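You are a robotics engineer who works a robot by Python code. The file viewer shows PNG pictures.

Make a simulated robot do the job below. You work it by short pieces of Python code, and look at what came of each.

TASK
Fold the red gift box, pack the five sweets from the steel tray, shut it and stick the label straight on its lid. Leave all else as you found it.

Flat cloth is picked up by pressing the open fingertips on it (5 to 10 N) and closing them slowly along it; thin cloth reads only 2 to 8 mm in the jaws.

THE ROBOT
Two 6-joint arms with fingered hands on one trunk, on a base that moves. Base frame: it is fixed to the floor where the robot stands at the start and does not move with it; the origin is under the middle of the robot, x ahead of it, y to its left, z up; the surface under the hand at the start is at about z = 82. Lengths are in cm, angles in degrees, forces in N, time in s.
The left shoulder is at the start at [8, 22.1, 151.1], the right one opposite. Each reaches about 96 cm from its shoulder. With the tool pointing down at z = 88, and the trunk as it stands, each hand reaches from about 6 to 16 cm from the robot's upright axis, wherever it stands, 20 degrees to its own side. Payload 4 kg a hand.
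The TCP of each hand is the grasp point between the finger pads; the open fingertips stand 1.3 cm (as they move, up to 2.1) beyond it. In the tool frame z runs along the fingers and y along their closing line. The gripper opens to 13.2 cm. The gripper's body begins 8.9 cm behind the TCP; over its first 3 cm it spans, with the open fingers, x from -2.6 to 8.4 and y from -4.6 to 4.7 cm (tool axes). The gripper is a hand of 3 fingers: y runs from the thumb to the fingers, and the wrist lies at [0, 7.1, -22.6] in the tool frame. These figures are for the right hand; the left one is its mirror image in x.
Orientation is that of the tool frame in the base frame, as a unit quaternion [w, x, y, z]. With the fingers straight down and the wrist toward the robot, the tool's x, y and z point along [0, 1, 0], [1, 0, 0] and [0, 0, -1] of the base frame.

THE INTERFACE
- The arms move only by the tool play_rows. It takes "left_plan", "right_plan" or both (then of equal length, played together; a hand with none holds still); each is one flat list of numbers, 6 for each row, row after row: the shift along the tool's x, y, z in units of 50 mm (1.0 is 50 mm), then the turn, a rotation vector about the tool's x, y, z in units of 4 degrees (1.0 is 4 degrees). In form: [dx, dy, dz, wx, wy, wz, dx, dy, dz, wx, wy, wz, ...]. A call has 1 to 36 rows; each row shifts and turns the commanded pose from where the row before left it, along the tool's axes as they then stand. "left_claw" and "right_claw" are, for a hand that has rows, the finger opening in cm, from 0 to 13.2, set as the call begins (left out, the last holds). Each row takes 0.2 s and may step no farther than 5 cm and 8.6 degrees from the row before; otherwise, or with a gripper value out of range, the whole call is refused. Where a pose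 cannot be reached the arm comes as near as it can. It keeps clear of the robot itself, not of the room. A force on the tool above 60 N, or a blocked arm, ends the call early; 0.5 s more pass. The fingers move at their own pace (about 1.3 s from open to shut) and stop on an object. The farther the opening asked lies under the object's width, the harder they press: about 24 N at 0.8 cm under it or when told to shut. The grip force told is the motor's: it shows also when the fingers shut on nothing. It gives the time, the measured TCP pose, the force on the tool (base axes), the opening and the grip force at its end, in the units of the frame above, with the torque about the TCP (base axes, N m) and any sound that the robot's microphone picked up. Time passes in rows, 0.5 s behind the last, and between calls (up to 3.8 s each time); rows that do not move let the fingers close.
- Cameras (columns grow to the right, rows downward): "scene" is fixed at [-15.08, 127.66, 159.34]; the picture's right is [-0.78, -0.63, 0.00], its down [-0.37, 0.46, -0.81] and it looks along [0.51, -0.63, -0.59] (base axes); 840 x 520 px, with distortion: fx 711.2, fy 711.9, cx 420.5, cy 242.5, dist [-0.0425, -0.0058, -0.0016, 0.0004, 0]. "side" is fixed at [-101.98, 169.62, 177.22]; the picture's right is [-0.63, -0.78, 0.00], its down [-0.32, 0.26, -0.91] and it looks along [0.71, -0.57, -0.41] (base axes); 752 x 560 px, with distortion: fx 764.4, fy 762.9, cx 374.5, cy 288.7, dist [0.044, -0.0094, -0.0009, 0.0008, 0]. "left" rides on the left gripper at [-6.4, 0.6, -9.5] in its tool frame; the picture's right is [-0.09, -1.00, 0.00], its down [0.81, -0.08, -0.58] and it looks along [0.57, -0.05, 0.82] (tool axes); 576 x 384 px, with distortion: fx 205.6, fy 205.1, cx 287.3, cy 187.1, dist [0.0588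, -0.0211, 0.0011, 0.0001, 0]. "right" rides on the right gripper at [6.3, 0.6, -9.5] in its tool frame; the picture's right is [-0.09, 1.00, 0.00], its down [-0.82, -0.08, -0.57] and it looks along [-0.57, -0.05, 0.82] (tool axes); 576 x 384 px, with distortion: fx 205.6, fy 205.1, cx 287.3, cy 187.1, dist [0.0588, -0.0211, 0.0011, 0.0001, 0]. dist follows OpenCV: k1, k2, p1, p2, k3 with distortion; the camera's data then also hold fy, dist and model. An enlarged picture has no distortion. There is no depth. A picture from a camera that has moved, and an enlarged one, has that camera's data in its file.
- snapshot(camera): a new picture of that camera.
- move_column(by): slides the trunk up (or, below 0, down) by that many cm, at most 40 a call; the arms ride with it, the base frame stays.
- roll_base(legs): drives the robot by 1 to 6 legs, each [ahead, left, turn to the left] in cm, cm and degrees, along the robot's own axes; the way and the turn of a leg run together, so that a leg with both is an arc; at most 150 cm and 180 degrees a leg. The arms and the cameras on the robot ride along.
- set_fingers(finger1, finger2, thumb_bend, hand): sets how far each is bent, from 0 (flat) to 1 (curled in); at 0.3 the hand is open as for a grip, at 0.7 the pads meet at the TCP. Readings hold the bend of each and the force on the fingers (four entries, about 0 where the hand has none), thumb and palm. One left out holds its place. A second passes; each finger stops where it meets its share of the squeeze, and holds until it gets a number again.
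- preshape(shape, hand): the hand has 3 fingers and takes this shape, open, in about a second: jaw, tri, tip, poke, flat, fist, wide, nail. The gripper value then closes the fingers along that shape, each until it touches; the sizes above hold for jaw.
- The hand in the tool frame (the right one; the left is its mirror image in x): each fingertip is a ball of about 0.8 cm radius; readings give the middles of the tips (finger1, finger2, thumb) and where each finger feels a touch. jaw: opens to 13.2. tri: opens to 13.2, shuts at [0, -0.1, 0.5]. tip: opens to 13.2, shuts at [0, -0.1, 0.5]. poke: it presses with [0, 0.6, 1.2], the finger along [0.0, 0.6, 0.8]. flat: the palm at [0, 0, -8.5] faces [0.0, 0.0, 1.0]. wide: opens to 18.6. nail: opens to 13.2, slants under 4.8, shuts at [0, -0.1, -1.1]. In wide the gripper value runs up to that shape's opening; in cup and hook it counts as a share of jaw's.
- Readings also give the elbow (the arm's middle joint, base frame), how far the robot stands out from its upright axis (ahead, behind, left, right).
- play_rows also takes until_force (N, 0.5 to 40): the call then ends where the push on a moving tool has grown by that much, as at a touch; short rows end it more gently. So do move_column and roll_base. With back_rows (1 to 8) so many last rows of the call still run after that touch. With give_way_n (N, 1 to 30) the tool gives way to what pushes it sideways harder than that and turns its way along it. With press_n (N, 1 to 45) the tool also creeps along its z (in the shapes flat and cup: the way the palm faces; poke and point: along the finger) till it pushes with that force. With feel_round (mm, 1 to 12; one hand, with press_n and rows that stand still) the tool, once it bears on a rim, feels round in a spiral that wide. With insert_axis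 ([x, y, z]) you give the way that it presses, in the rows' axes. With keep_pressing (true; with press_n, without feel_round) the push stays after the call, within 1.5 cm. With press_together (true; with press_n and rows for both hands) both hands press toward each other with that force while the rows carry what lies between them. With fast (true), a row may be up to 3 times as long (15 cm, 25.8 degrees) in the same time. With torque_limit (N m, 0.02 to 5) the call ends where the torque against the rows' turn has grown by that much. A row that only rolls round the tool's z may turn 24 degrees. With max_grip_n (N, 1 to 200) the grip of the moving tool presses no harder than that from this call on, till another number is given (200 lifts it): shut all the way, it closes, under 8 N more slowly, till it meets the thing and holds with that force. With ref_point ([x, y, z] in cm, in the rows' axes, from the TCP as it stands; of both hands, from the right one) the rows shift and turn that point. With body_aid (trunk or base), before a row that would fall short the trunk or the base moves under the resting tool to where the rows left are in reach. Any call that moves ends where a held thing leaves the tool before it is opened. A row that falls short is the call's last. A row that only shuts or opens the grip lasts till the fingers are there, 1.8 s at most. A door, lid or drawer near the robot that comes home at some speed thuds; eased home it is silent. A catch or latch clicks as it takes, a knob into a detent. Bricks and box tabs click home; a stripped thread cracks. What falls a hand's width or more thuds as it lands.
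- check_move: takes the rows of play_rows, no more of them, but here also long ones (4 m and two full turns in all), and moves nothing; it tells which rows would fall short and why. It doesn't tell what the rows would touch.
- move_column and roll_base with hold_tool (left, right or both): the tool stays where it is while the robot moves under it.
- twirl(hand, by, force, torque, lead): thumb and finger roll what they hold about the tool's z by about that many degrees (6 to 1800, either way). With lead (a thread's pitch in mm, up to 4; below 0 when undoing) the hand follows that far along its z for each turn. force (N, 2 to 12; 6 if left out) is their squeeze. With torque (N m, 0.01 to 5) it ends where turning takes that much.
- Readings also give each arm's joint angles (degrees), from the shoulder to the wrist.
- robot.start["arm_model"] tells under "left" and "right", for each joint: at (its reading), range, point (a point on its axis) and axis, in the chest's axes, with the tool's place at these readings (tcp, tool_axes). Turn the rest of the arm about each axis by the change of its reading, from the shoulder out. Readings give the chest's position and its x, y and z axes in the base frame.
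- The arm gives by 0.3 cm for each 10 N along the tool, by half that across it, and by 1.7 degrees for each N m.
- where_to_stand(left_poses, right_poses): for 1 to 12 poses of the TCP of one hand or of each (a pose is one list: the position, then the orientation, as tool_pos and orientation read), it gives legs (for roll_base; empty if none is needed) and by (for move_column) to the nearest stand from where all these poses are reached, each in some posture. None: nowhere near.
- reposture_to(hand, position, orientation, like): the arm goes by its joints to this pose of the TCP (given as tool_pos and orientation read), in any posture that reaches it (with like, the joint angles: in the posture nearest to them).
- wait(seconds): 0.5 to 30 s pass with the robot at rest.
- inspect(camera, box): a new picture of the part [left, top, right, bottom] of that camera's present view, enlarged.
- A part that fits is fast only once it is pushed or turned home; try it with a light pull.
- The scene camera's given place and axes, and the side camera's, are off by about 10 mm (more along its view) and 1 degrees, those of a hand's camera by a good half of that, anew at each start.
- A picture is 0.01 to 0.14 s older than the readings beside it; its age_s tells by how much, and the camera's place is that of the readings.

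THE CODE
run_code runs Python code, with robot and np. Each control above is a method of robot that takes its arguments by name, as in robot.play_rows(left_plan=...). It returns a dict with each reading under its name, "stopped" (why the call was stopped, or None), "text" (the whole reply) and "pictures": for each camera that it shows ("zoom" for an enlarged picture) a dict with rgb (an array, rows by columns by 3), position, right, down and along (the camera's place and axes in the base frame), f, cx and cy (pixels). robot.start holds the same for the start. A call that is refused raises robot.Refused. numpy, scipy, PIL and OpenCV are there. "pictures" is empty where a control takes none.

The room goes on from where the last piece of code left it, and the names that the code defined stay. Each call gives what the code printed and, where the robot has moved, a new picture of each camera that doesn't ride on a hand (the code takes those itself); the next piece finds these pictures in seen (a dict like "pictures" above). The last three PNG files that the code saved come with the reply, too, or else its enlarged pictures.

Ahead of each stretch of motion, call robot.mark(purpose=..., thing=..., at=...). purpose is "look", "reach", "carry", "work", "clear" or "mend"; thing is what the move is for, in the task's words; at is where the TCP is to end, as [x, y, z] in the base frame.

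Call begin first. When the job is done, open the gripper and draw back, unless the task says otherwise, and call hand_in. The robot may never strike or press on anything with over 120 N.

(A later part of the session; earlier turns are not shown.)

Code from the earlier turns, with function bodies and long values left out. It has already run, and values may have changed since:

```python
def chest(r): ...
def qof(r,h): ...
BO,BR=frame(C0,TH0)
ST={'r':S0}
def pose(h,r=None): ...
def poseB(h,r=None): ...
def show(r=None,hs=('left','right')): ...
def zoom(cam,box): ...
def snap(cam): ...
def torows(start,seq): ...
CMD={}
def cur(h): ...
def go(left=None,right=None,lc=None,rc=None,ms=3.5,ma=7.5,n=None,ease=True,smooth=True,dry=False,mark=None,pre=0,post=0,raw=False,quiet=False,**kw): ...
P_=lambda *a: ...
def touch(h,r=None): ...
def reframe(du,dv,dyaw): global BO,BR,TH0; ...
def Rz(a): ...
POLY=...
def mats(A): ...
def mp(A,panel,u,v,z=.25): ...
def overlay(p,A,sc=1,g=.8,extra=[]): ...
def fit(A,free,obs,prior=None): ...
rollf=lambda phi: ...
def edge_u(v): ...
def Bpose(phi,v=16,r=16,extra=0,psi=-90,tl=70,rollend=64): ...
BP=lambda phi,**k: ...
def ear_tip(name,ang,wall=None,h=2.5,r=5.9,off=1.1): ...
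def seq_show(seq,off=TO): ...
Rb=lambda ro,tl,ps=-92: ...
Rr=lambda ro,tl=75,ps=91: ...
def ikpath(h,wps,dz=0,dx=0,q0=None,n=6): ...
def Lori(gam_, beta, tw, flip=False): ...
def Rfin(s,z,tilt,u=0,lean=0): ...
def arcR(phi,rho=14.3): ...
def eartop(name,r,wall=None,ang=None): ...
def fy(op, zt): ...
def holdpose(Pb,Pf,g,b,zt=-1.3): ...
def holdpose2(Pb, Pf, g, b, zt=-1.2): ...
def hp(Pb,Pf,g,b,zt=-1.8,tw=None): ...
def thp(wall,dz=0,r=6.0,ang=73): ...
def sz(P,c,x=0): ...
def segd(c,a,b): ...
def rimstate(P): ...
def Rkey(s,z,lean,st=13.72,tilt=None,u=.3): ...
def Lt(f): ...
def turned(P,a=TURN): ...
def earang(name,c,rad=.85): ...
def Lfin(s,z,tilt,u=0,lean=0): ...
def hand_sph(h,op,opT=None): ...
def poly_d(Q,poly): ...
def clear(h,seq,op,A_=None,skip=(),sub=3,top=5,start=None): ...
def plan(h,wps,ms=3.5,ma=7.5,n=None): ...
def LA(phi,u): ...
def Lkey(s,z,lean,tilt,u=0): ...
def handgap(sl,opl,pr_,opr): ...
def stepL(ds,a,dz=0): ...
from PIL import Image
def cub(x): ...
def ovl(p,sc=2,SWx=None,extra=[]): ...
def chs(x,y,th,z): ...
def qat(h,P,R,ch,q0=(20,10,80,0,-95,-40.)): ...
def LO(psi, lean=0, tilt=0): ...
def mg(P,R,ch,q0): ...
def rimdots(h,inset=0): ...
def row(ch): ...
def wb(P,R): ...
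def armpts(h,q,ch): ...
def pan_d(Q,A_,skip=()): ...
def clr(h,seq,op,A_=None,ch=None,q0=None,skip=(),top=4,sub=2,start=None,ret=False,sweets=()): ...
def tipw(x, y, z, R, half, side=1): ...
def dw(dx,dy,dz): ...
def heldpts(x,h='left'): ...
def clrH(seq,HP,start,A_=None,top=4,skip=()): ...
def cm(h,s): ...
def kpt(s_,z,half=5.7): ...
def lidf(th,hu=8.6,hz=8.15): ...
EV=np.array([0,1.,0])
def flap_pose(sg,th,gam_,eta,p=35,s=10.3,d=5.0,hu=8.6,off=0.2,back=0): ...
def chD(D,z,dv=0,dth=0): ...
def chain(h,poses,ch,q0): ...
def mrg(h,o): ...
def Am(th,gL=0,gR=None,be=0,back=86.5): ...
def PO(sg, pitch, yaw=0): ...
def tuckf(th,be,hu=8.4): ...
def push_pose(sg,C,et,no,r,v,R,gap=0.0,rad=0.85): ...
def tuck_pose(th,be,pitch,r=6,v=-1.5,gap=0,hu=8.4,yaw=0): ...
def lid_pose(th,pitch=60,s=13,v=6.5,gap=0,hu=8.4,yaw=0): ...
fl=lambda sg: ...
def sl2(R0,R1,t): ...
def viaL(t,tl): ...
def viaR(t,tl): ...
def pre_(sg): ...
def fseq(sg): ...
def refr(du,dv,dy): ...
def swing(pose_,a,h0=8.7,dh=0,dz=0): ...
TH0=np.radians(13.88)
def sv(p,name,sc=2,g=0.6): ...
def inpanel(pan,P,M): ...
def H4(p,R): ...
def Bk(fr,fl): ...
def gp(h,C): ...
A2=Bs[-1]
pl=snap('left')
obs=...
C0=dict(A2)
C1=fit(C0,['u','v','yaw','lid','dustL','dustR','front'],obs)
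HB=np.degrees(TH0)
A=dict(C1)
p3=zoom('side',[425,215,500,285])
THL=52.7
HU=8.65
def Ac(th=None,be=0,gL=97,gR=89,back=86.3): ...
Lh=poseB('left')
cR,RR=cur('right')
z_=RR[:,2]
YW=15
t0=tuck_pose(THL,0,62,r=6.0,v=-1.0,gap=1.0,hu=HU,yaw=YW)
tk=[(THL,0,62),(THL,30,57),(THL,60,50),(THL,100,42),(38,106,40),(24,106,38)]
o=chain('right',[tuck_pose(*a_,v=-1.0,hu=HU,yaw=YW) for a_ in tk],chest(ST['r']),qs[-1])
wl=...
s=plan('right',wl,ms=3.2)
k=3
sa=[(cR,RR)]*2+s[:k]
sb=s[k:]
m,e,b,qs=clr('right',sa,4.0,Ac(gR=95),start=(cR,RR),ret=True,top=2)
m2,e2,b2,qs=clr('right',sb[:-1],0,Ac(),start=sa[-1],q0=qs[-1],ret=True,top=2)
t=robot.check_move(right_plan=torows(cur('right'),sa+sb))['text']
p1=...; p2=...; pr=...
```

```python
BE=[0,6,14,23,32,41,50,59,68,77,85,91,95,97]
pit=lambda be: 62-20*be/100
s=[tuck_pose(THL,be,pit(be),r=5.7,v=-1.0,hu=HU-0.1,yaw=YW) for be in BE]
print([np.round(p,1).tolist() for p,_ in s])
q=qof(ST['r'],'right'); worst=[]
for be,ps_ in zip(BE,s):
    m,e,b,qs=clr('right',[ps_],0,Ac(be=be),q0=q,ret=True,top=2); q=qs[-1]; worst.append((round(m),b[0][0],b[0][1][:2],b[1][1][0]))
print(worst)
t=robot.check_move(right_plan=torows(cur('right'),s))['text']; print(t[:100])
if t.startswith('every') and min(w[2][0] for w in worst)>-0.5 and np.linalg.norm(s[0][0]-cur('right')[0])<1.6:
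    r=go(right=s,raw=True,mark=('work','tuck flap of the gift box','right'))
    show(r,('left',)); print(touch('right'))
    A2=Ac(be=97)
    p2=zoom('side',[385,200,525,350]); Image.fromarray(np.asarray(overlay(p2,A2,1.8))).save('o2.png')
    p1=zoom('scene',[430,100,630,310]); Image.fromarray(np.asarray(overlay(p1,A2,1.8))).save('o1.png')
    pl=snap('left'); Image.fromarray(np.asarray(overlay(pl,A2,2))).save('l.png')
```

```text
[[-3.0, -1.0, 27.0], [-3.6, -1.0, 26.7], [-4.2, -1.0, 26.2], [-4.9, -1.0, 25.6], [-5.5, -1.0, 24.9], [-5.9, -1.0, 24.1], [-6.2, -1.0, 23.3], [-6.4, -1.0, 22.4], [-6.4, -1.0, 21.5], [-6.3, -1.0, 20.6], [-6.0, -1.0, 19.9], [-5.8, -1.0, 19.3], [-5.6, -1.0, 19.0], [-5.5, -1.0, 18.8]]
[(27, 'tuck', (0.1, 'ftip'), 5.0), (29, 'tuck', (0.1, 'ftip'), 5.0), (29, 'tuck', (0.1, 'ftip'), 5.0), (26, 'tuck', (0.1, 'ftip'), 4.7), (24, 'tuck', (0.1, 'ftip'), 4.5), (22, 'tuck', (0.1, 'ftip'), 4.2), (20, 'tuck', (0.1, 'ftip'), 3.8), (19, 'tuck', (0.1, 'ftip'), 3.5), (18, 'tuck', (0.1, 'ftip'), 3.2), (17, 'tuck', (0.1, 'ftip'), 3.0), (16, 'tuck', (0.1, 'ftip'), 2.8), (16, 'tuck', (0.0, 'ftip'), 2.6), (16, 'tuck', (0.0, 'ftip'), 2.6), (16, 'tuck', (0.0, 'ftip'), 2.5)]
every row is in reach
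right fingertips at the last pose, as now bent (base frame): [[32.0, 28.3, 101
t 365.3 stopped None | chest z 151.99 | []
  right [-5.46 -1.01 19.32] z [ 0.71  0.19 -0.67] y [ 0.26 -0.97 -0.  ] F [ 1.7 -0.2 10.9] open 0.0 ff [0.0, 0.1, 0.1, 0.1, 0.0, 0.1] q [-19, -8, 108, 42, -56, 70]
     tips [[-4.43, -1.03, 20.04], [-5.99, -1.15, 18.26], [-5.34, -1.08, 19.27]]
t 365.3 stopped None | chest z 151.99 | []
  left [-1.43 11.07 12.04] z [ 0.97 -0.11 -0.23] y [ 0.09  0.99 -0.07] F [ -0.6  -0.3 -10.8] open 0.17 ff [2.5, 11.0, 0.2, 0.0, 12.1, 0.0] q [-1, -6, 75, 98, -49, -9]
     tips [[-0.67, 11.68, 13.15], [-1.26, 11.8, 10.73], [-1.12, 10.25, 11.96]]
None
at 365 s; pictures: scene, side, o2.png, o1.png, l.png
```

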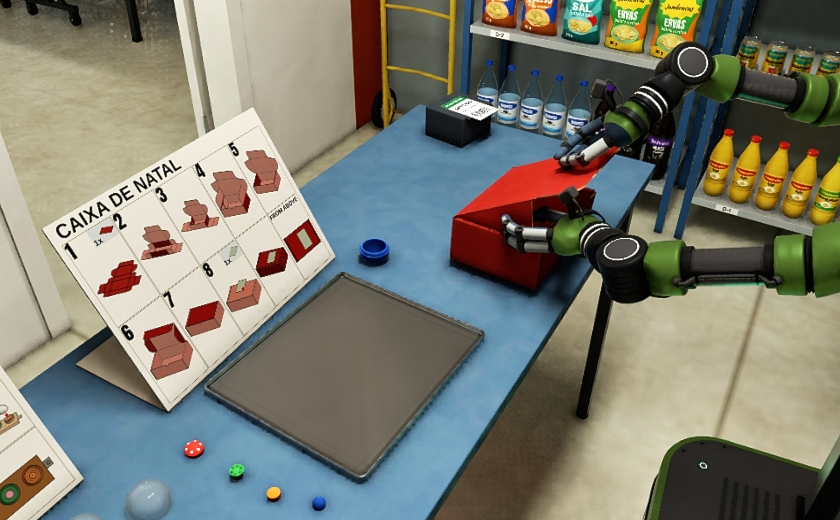

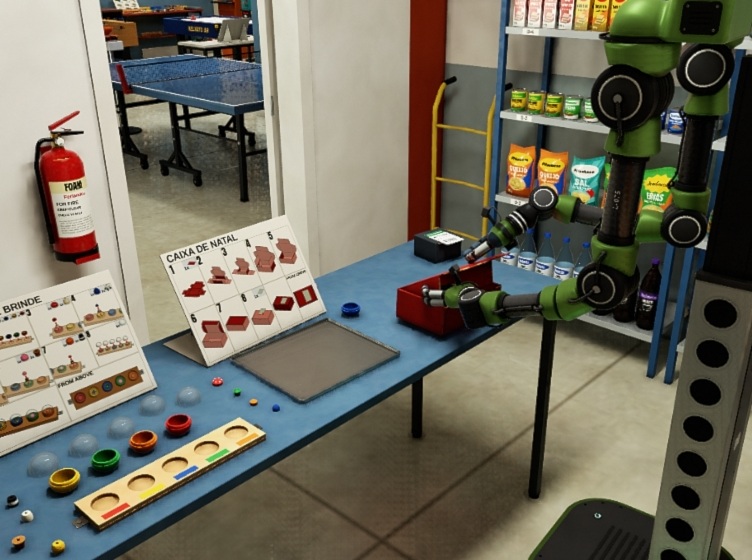

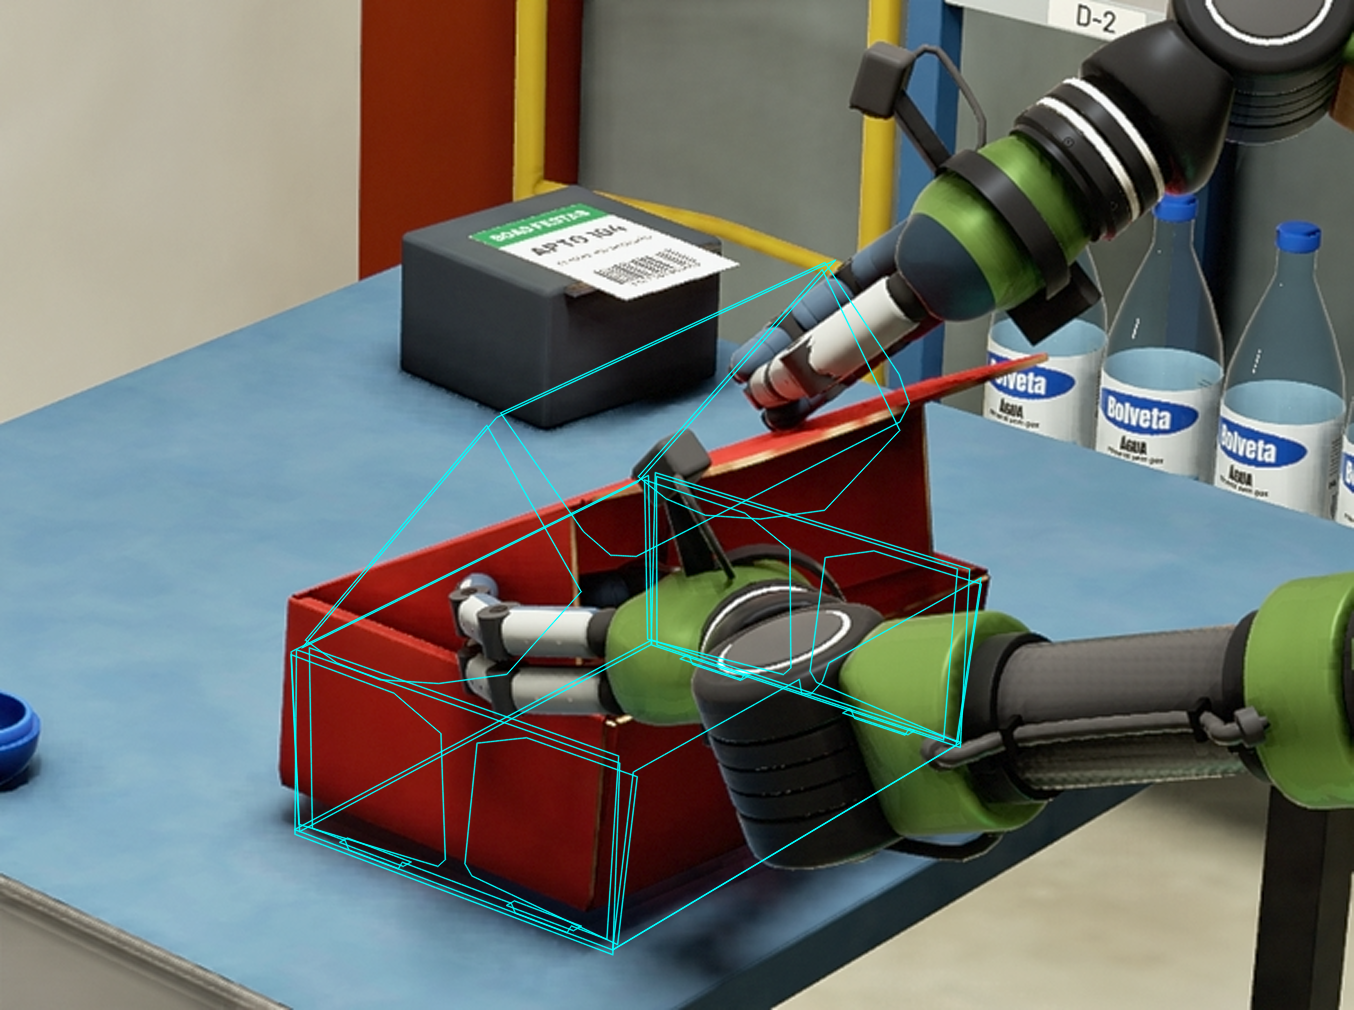

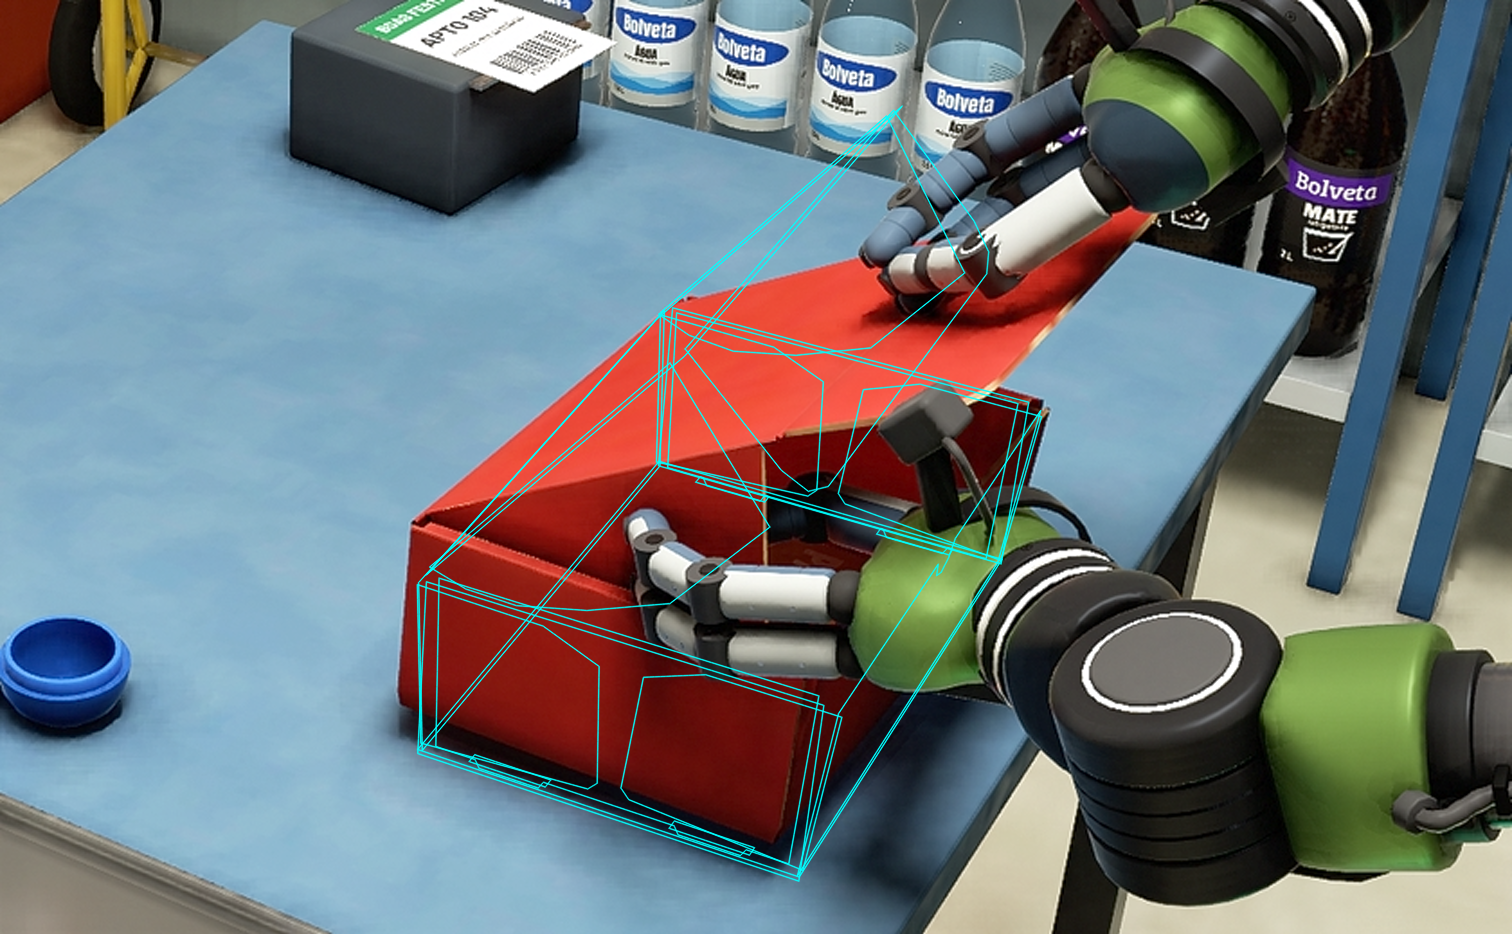

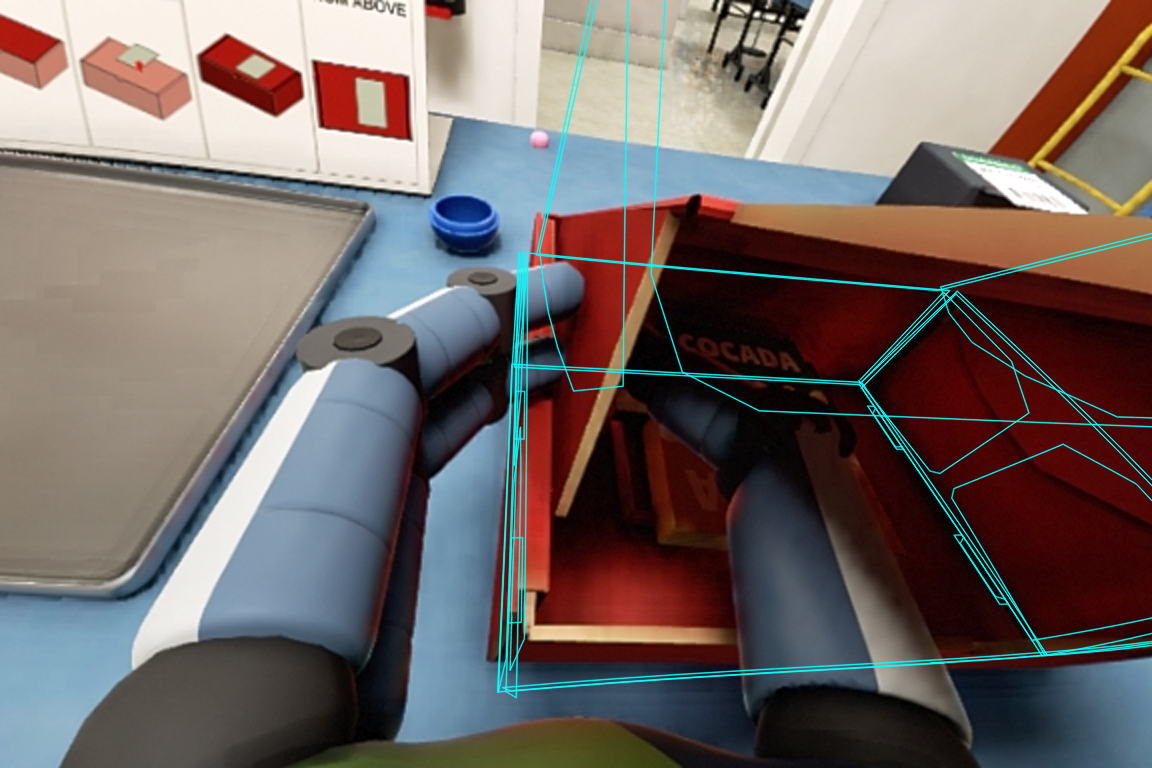

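```python
def UO(phi,yaw=0):
    # hand pointing ahead, pitched down by phi, fingers on top; yaw>0 turns it left
    z=np.array([np.cos(np.radians(phi)),0,-np.sin(np.radians(phi))]); y=np.array([np.sin(np.radians(phi)),0,np.cos(np.radians(phi))]); return Rz(yaw)@np.stack([np.cross(y,z),y,z],1)
def tpinch(th,be,phi,r=5.6,v=-4.5,hu=8.6,off=0.25,back=0):
    C,et,no=tuckf(th,be,hu); R=UO(phi); return C+et*r+EV*v-R[:,2]*(0.45+back)+R[:,1]*off,R
ch=chest(ST['r'])
tp=[(38,0,10),(42,25,0),(48,50,-8),(53,80,-15),(56,106,-20)]
o=chain('right',[tpinch(*a_) for a_ in tp],ch,(-40,-20,110,-40,-50,40)); print([q.round().astype(int).tolist() for q,e in o],max(e for q,e in o))
for a_,(q,e) in zip(tp,o): print(np.round(tpinch(*a_)[0],1),clr('right',[tpinch(*a_)],0.3,Ac(a_[0],a_[1],89,89),ch,q,ret=True,top=3,skip=('tuck',))[2])
CMD['right']=s[-1]; cR,RR=cur('right')
pre=(tpinch(38,0,16,back=6.5)[0]+[0,0,1.5],UO(16))
wl=[(cR+[-0.5,0,4],RR),(P_(-8,-2.5,27.5),sl2(RR,pre[1],0.3)),(P_(-12.5,-4,27),sl2(RR,pre[1],0.7)),pre]
s2=plan('right',wl,ms=3.0,ma=8)
print(len(s2),[np.round(p,1).tolist() for p,_ in s2])
m,e,b,qs=clr('right',s2[3:],5,Ac(38),start=s2[2],ret=True,top=3); print(round(m),e,b); print(qs[1::4].round().astype(int).tolist())
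print(min(min(a[0] for a in handgap([poseB('left')],0.3,ps_,5.0)) for ps_ in s2+[tpinch(*tp[0])]))
print(robot.check_move(right_plan=torows(cur('right'),s2))['text'][:300])
```

```text
[[-41, -14, 110, -29, -69, 49], [-44, -15, 103, -42, -58, 61], [-44, -14, 95, -55, -50, 73], [-42, -10, 84, -70, -44, 87], [-39, -6, 74, -84, -40, 100]] 0.00010349163290881877
[-8.8 -4.5 21.8] [('lid', (4.5, 'ttip', 0.0)), ('dustR', (8.3, 'ftip', 0.0)), ('front', (10.0, 'tprox', 0.0))]
[-9.1 -4.5 20.7] [('lid', (4.6, 'ttip', 0.0)), ('front', (8.1, 'tprox', 0.0)), ('dustR', (8.2, 'ftip', 0.0))]
[-8.2 -4.5 20. ] [('lid', (4.7, 'ttip', 0.0)), ('front', (6.3, 'tprox', 0.0)), ('dustR', (7.7, 'ftip', 0.0))]
[-6.5 -4.5 18.5] [('front', (3.8, 'tprox', 0.0)), ('lid', (4.6, 'ftip', 0.0)), ('dustR', (6.5, 'ftip', 0.0))]
[-4.5 -4.5 17.2] [('front', (2.0, 'tprox', 0.0)), ('lid', (4.2, 'ftip', 0.0)), ('dustR', (5.4, 'ftip', 0.0))]
14 [[-5.6, -1.0, 20.3], [-6.1, -1.0, 23.1], [-6.5, -1.3, 25.0], [-7.1, -1.9, 26.6], [-7.9, -2.4, 27.5], [-8.7, -2.8, 27.5], [-9.7, -3.2, 27.4], [-10.8, -3.5, 27.3], [-11.9, -3.9, 27.1], [-12.8, -4.1, 26.9], [-13.6, -4.3, 26.5], [-14.4, -4.4, 25.8], [-14.8, -4.5, 25.3], [-15.0, -4.5, 25.1]]
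5 0.002602496676848082 [('tuck', (1.8, 'ttip', 3.5)), ('lid', (6.7, 'ftip', 0.0)), ('dustR', (9.6, 'ftip', 0.0))]
[[-23, -7, 121, 26, -73, 74], [-27, -8, 124, 15, -79, 68], [-33, -11, 126, 3, -82, 62], [-40, -14, 127, -9, -83, 57], [-46, -17, 124, -21, -83, 53], [-49, -18, 123, -27, -83, 51]]
6.1
every row is in reach
right fingertips at the last pose, as now bent (base frame): [[22.2, 24.4, 107.3], [22.6, 22.0, 107.0], [22.2, 23.2, 107.1]]
at 365 s; pictures: scene, side
```

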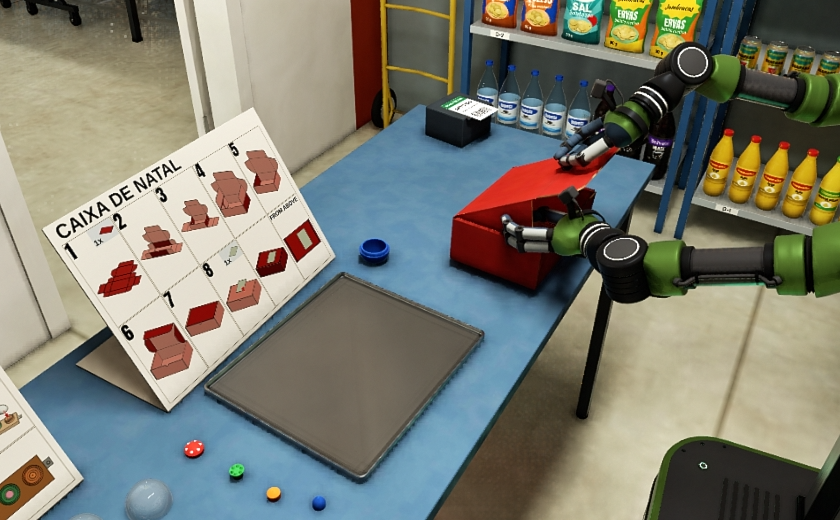

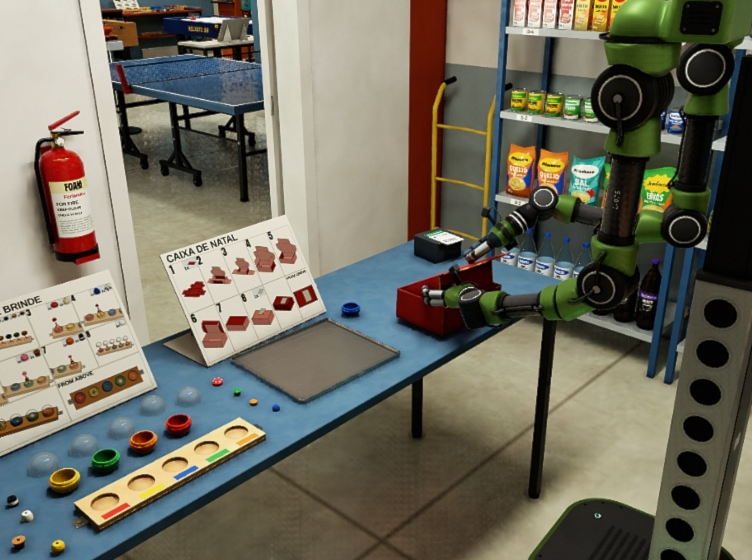

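```python
sa=[(cR+[-0.1*i,0,z],RR) for i,z in enumerate((0.6,1.4,2.3,3.3,4.4,5.4))]
r=go(right=sa,raw=True,mark=('mend','gift box, let it settle','right')); show(r,('left',))
p2=zoom('side',[385,200,525,350]); Image.fromarray(np.asarray(overlay(p2,Ac(36),1.8))).save('o2.png')
p1=zoom('scene',[430,100,630,310]); Image.fromarray(np.asarray(overlay(p1,Ac(36),1.8))).save('o1.png')
pl=snap('left'); Image.fromarray(np.asarray(overlay(pl,Ac(36),2))).save('l.png')
```

```text
t 367.3 stopped None | chest z 151.99 | []
  right [-6.2  -0.85 24.29] z [ 0.71  0.19 -0.68] y [ 0.26 -0.97 -0.  ] F [0.5 0.8 0.2] open 0.0 ff [0.0, 0.1, 0.0, 0.0, 0.0, 0.0] q [-19, -8, 116, 38, -63, 77]
     tips [[-5.16, -0.86, 25.0], [-6.68, -1.05, 23.16], [-6.07, -0.92, 24.24]]
t 367.3 stopped None | chest z 151.99 | []
  left [-1.17 11.15 12.3 ] z [ 0.97 -0.11 -0.23] y [ 0.09  0.99 -0.07] F [1.7 1.2 1. ] open 0.16 ff [2.5, 8.4, 0.1, 0.0, 10.4, 0.0] q [-1, -6, 76, 97, -49, -8]
     tips [[-0.33, 11.81, 13.26], [-1.13, 11.82, 11.01], [-0.87, 10.33, 12.22]]
at 369 s; pictures: scene, side, o2.png, o1.png, l.png
```

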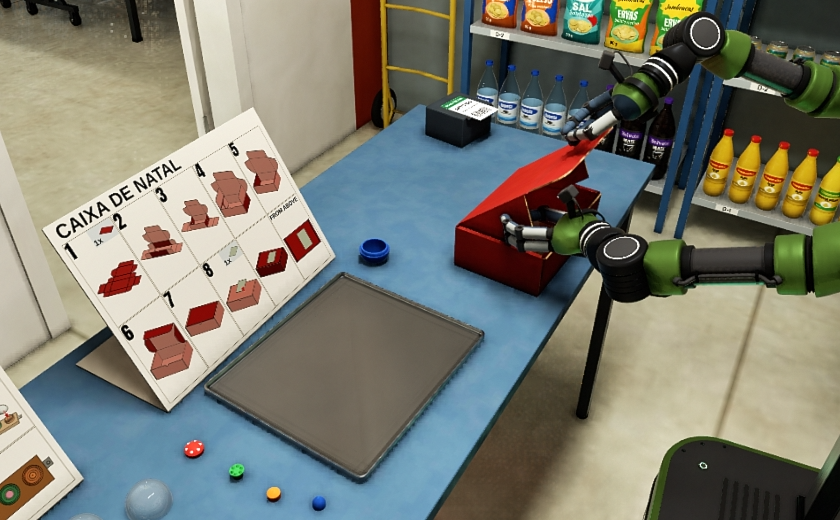

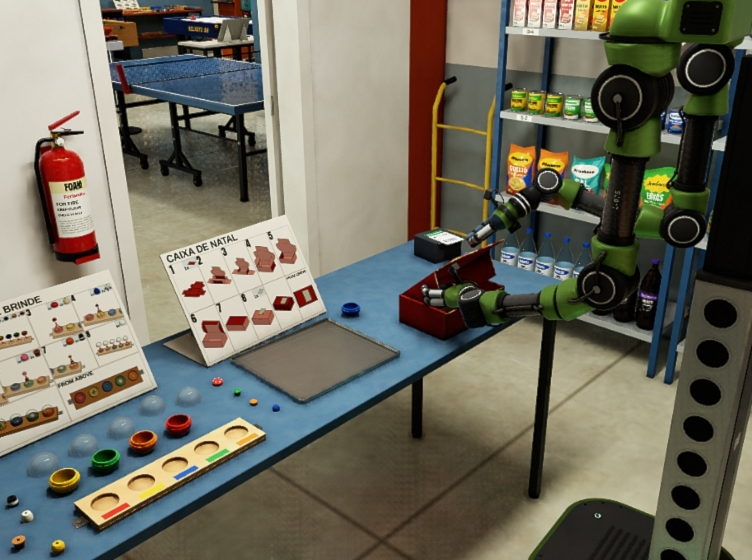

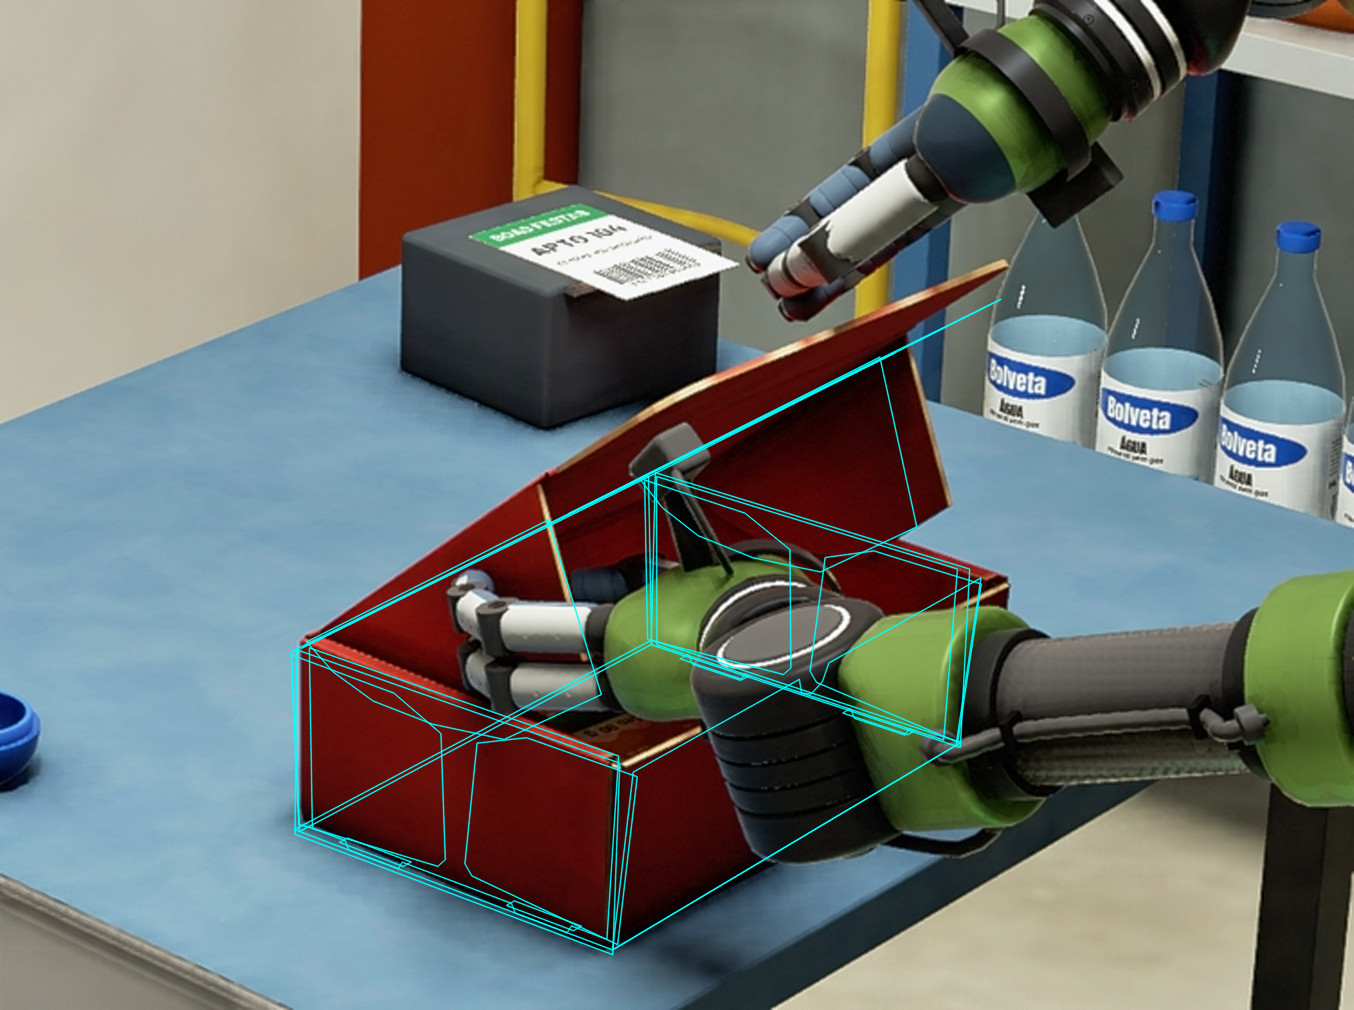

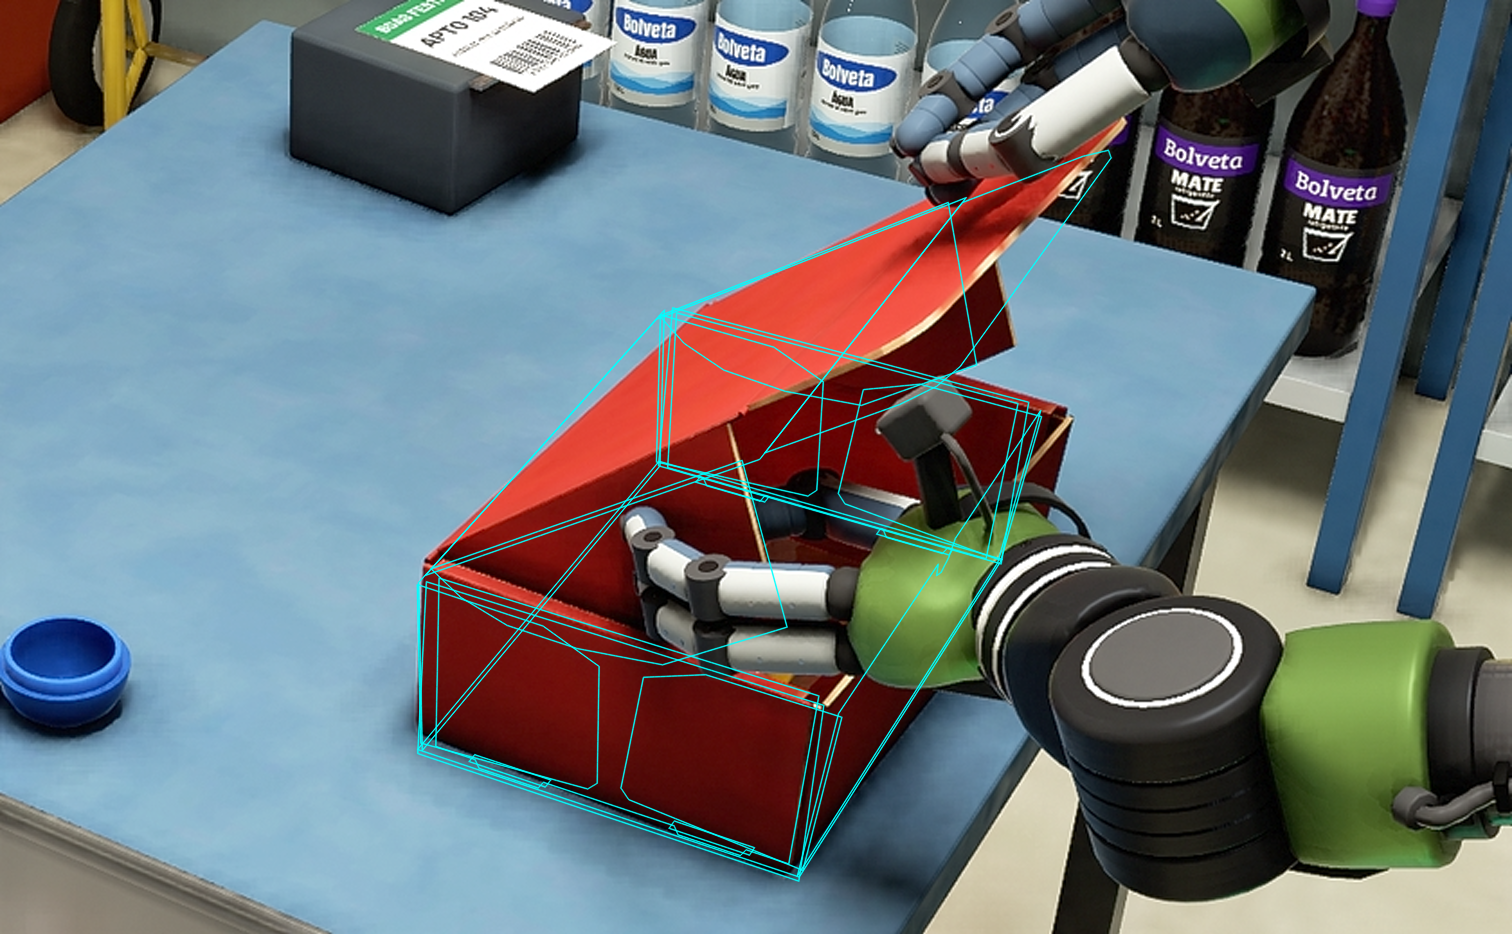

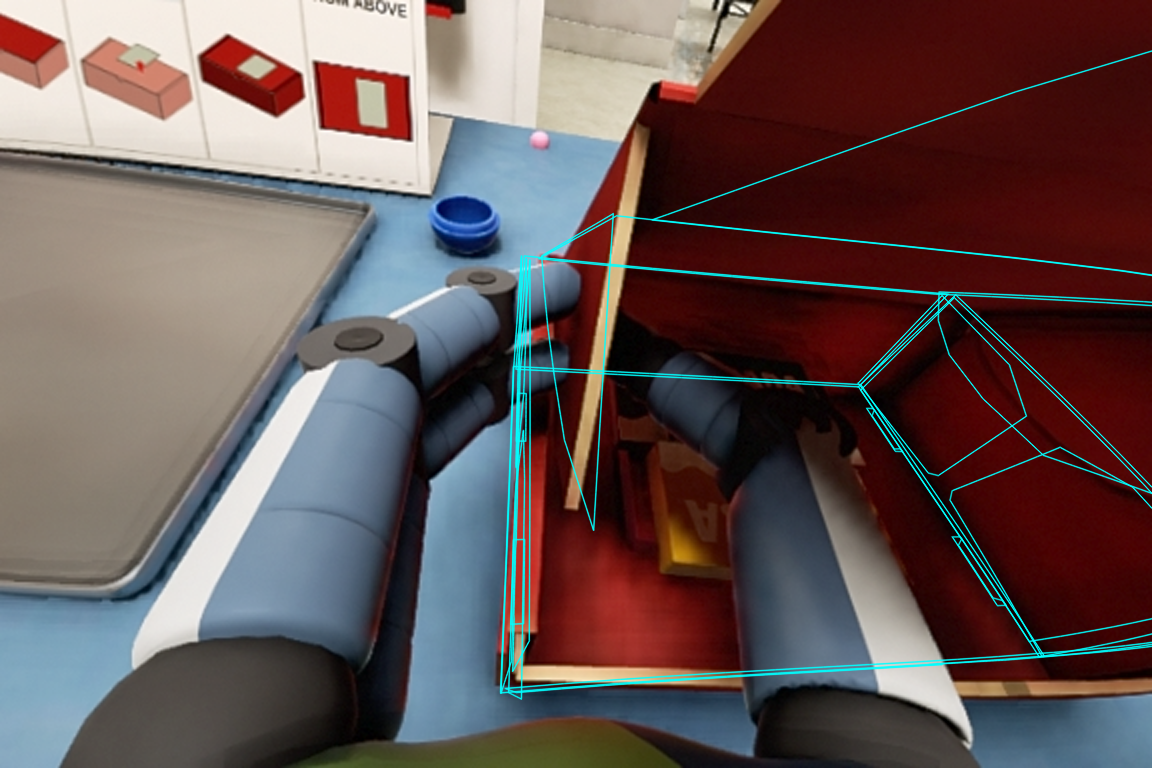

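```python
obs=[(p2,1.8,302,824,'base',8.15,12.5),(p2,1.8,606,941,'base',-8.15,12.5),(p2,1.8,550,476,'lid',32.15,11.6),(p2,1.8,947,503,'dustR',29,-18.7),(p2,1.8,1008,586,'front',-16.2,-12.33),(p2,1.8,1005,266,'tuck',39.6,-9.2),
(p1,1.8,420,737,'base',8.15,12.5),(p1,1.8,790,865,'base',-8.15,12.5),(p1,1.8,743,413,'lid',32.15,11.6),(p1,1.8,1013,345,'dustR',29,-18.7),(p1,1.8,1071,418,'front',-16.2,-12.33),(p1,1.8,823,706,'front',-16.2,12.33),
(pl,2,657,97,'lid',32.15,11.6),(pl,2,578,509,'dustL',29,18.7),(pl,2,516,668,'front',-16.2,12.33)]
C1=fit(Ac(41),['u','v','z','roll','yaw','lid','dustL','dustR','front'],obs)
print([np.round(mp(C1,'base',a,b,0),2).tolist() for a,b in POLY['base']])
Mx=mats(C1); print('L pinch',np.round(inpanel('dustL',poseB('left')[0],Mx)-[16.2,11.6,0],2))
Image.fromarray(np.asarray(overlay(p2,C1,1.8))).save('o2.png')
pr=snap('right'); Image.fromarray(np.asarray(overlay(pr,C1,2))).save('r.png')
```

```text
{'u': -0.64, 'v': -0.44, 'z': 0.14, 'roll': 0.55, 'yaw': -3.95, 'lid': 53.35, 'dustL': 91.29, 'dustR': 87.15, 'front': 86.76} res mm [4.3 1.  1.2 1.7 1.  2.7 3.4 2.7 1.5 0.4 0.6 2.  1.4 2.9 0.2]
[[-9.63, -12.35, 0.02], [6.63, -13.47, 0.02], [8.36, 11.47, 0.26], [-7.91, 12.59, 0.26]]
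L pinch [1.014e+01 3.510e+00 1.000e-02]
at 369 s; pictures: o2.png, r.png
```

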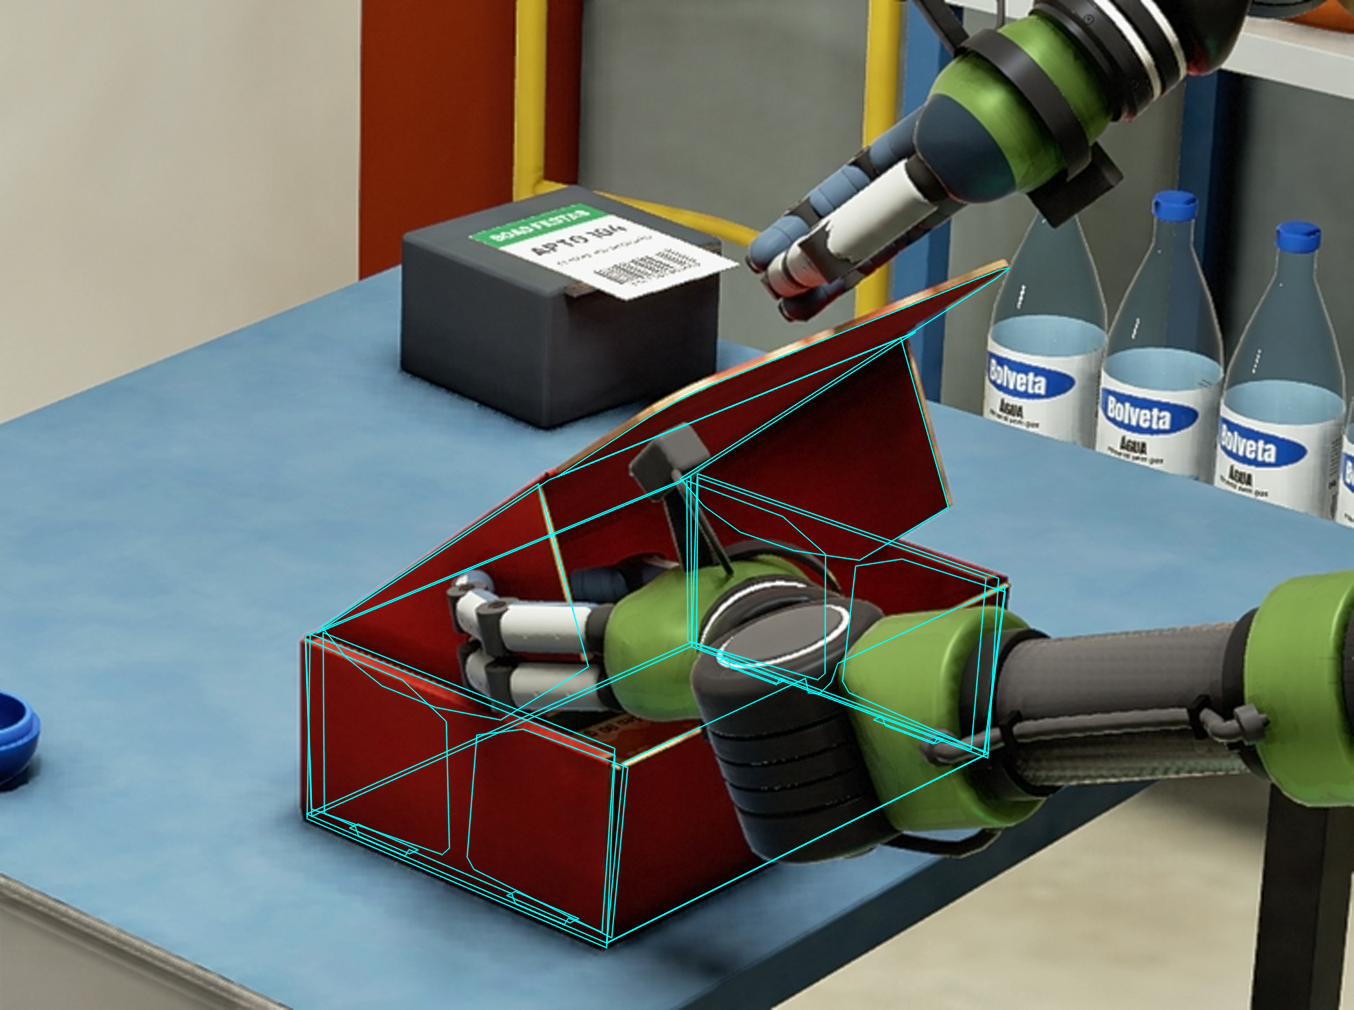

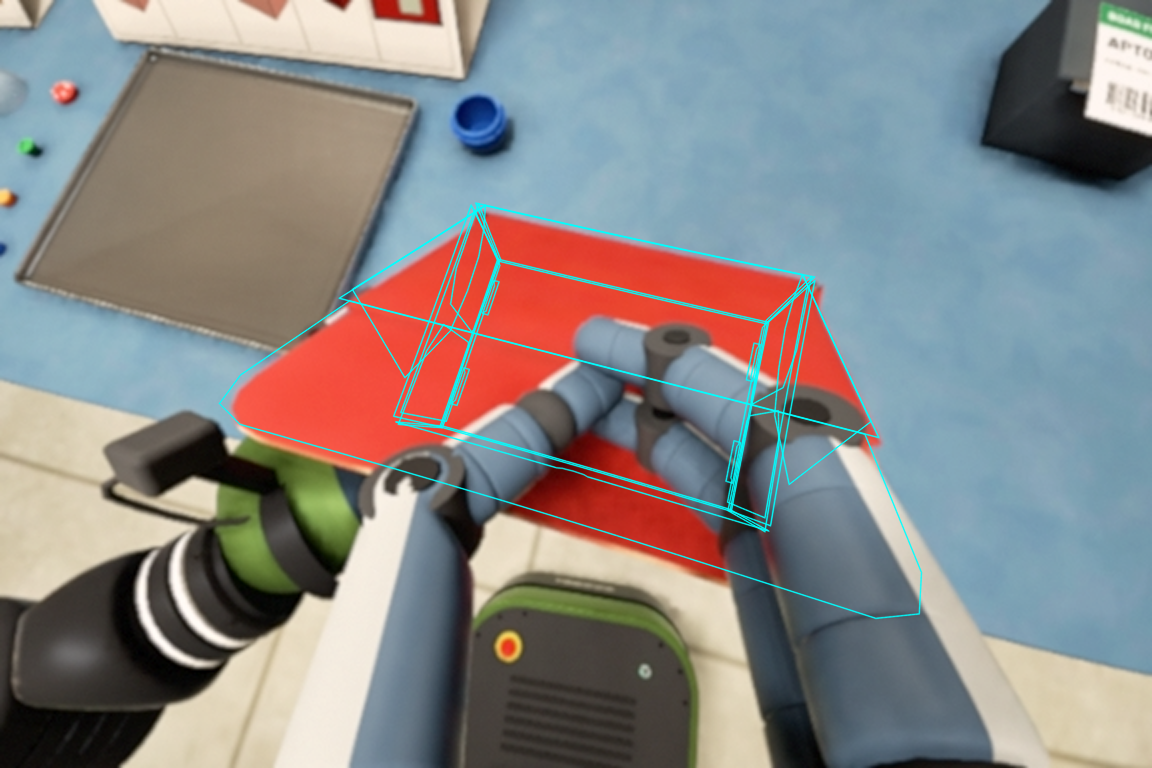

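```python
reframe(C1['u'],C1['v'],C1['yaw']); HB=np.degrees(TH0); print(BO,HB,{h:(np.round(CMD[h][0],1),np.round(poseB(h)[0],1)) for h in CMD})
A=dict(C1); A.update(u=0,v=0,yaw=0,z=0,roll=0); THL=40.3
HUR=8.35  # hinge as the right hand's camera sees it
cR,RR=cur('right')
fin=tpinch(THL,0,12,hu=HUR); pre=(tpinch(THL,0,16,back=5.5,hu=HUR)[0]+[0,0,1.0],UO(16))
wl=[(cR+[-1.0,-0.5,3.2],sl2(RR,pre[1],0.12)),(P_(-10,-3,28.8),sl2(RR,pre[1],0.4)),(P_(-14,-4.2,27.6),sl2(RR,pre[1],0.75)),pre,fin]
s2=plan('right',wl,ms=3.0,ma=8)
print(len(s2),[np.round(p,1).tolist() for p,_ in s2])
m,e,b,qs=clr('right',s2,5,Ac(THL,0,91,88),start=(cR,RR),ret=True,top=3); print(round(m),e,b)
hg=min(min(a[0] for a in handgap([poseB('left')],0.3,ps_,5.0)) for ps_ in s2); print(hg)
t=robot.check_move(right_plan=torows(cur('right'),s2))['text']; print(t[:100])
if t.startswith('every') and b[0][1][0]>1.0 and hg>2:
    r=go(right=s2,rc=5,raw=True,mark=('reach','tuck flap of the gift box','right'))
    A2=Ac(THL,0,91,88)
    p2=zoom('side',[385,200,525,350]); Image.fromarray(np.asarray(overlay(p2,A2,1.8))).save('o2.png')
    pr=snap('right'); Image.fromarray(np.asarray(overlay(pr,A2,2))).save('r.png')
```

```text
[35.69703528 29.46924459 81.94      ] 5.539199657207817 {'left': (array([-1.2, 11.5, 12.2]), array([-1.3, 11.5, 12.3])), 'right': (array([-5.3, -0.9, 24.2]), array([-5.5, -0.8, 24.3]))}
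15 [[-5.6, -1.1, 25.6], [-6.4, -1.5, 27.5], [-7.4, -1.9, 28.2], [-8.7, -2.5, 28.6], [-9.9, -3.0, 28.8], [-11.1, -3.3, 28.7], [-12.5, -3.7, 28.4], [-13.5, -4.0, 28.1], [-14.0, -4.2, 27.6], [-14.0, -4.3, 26.9], [-13.9, -4.5, 25.9], [-13.5, -4.5, 24.6], [-11.1, -4.5, 23.3], [-9.3, -4.5, 22.7], [-8.5, -4.5, 22.5]]
8 0.00308101692330695 [('tuck', (1.7, 'ttip', 0.0)), ('lid', (4.4, 'ttip', 14.5)), ('dustR', (8.3, 'ttip', 14.5))]
8.4
every row is in reach
right fingertips at the last pose, as now bent (base frame): [[27.8, 25.5, 104
t 372.7 stopped None | chest z 151.99 | []
  right [-8.54 -4.37 22.54] z [ 0.98  0.   -0.21] y [ 0.21 -0.    0.98] F [-0.1 -0.3  0. ] open 4.96 ff [0.0, 0.1, 0.0, 0.1, 0.0, 0.0] q [-44, -13, 112, -30, -75, 53]
     tips [[-7.35, -3.18, 25.64], [-7.35, -5.5, 25.65], [-8.82, -4.41, 19.12]]
at 373 s; pictures: scene, side, o2.png, r.png
```

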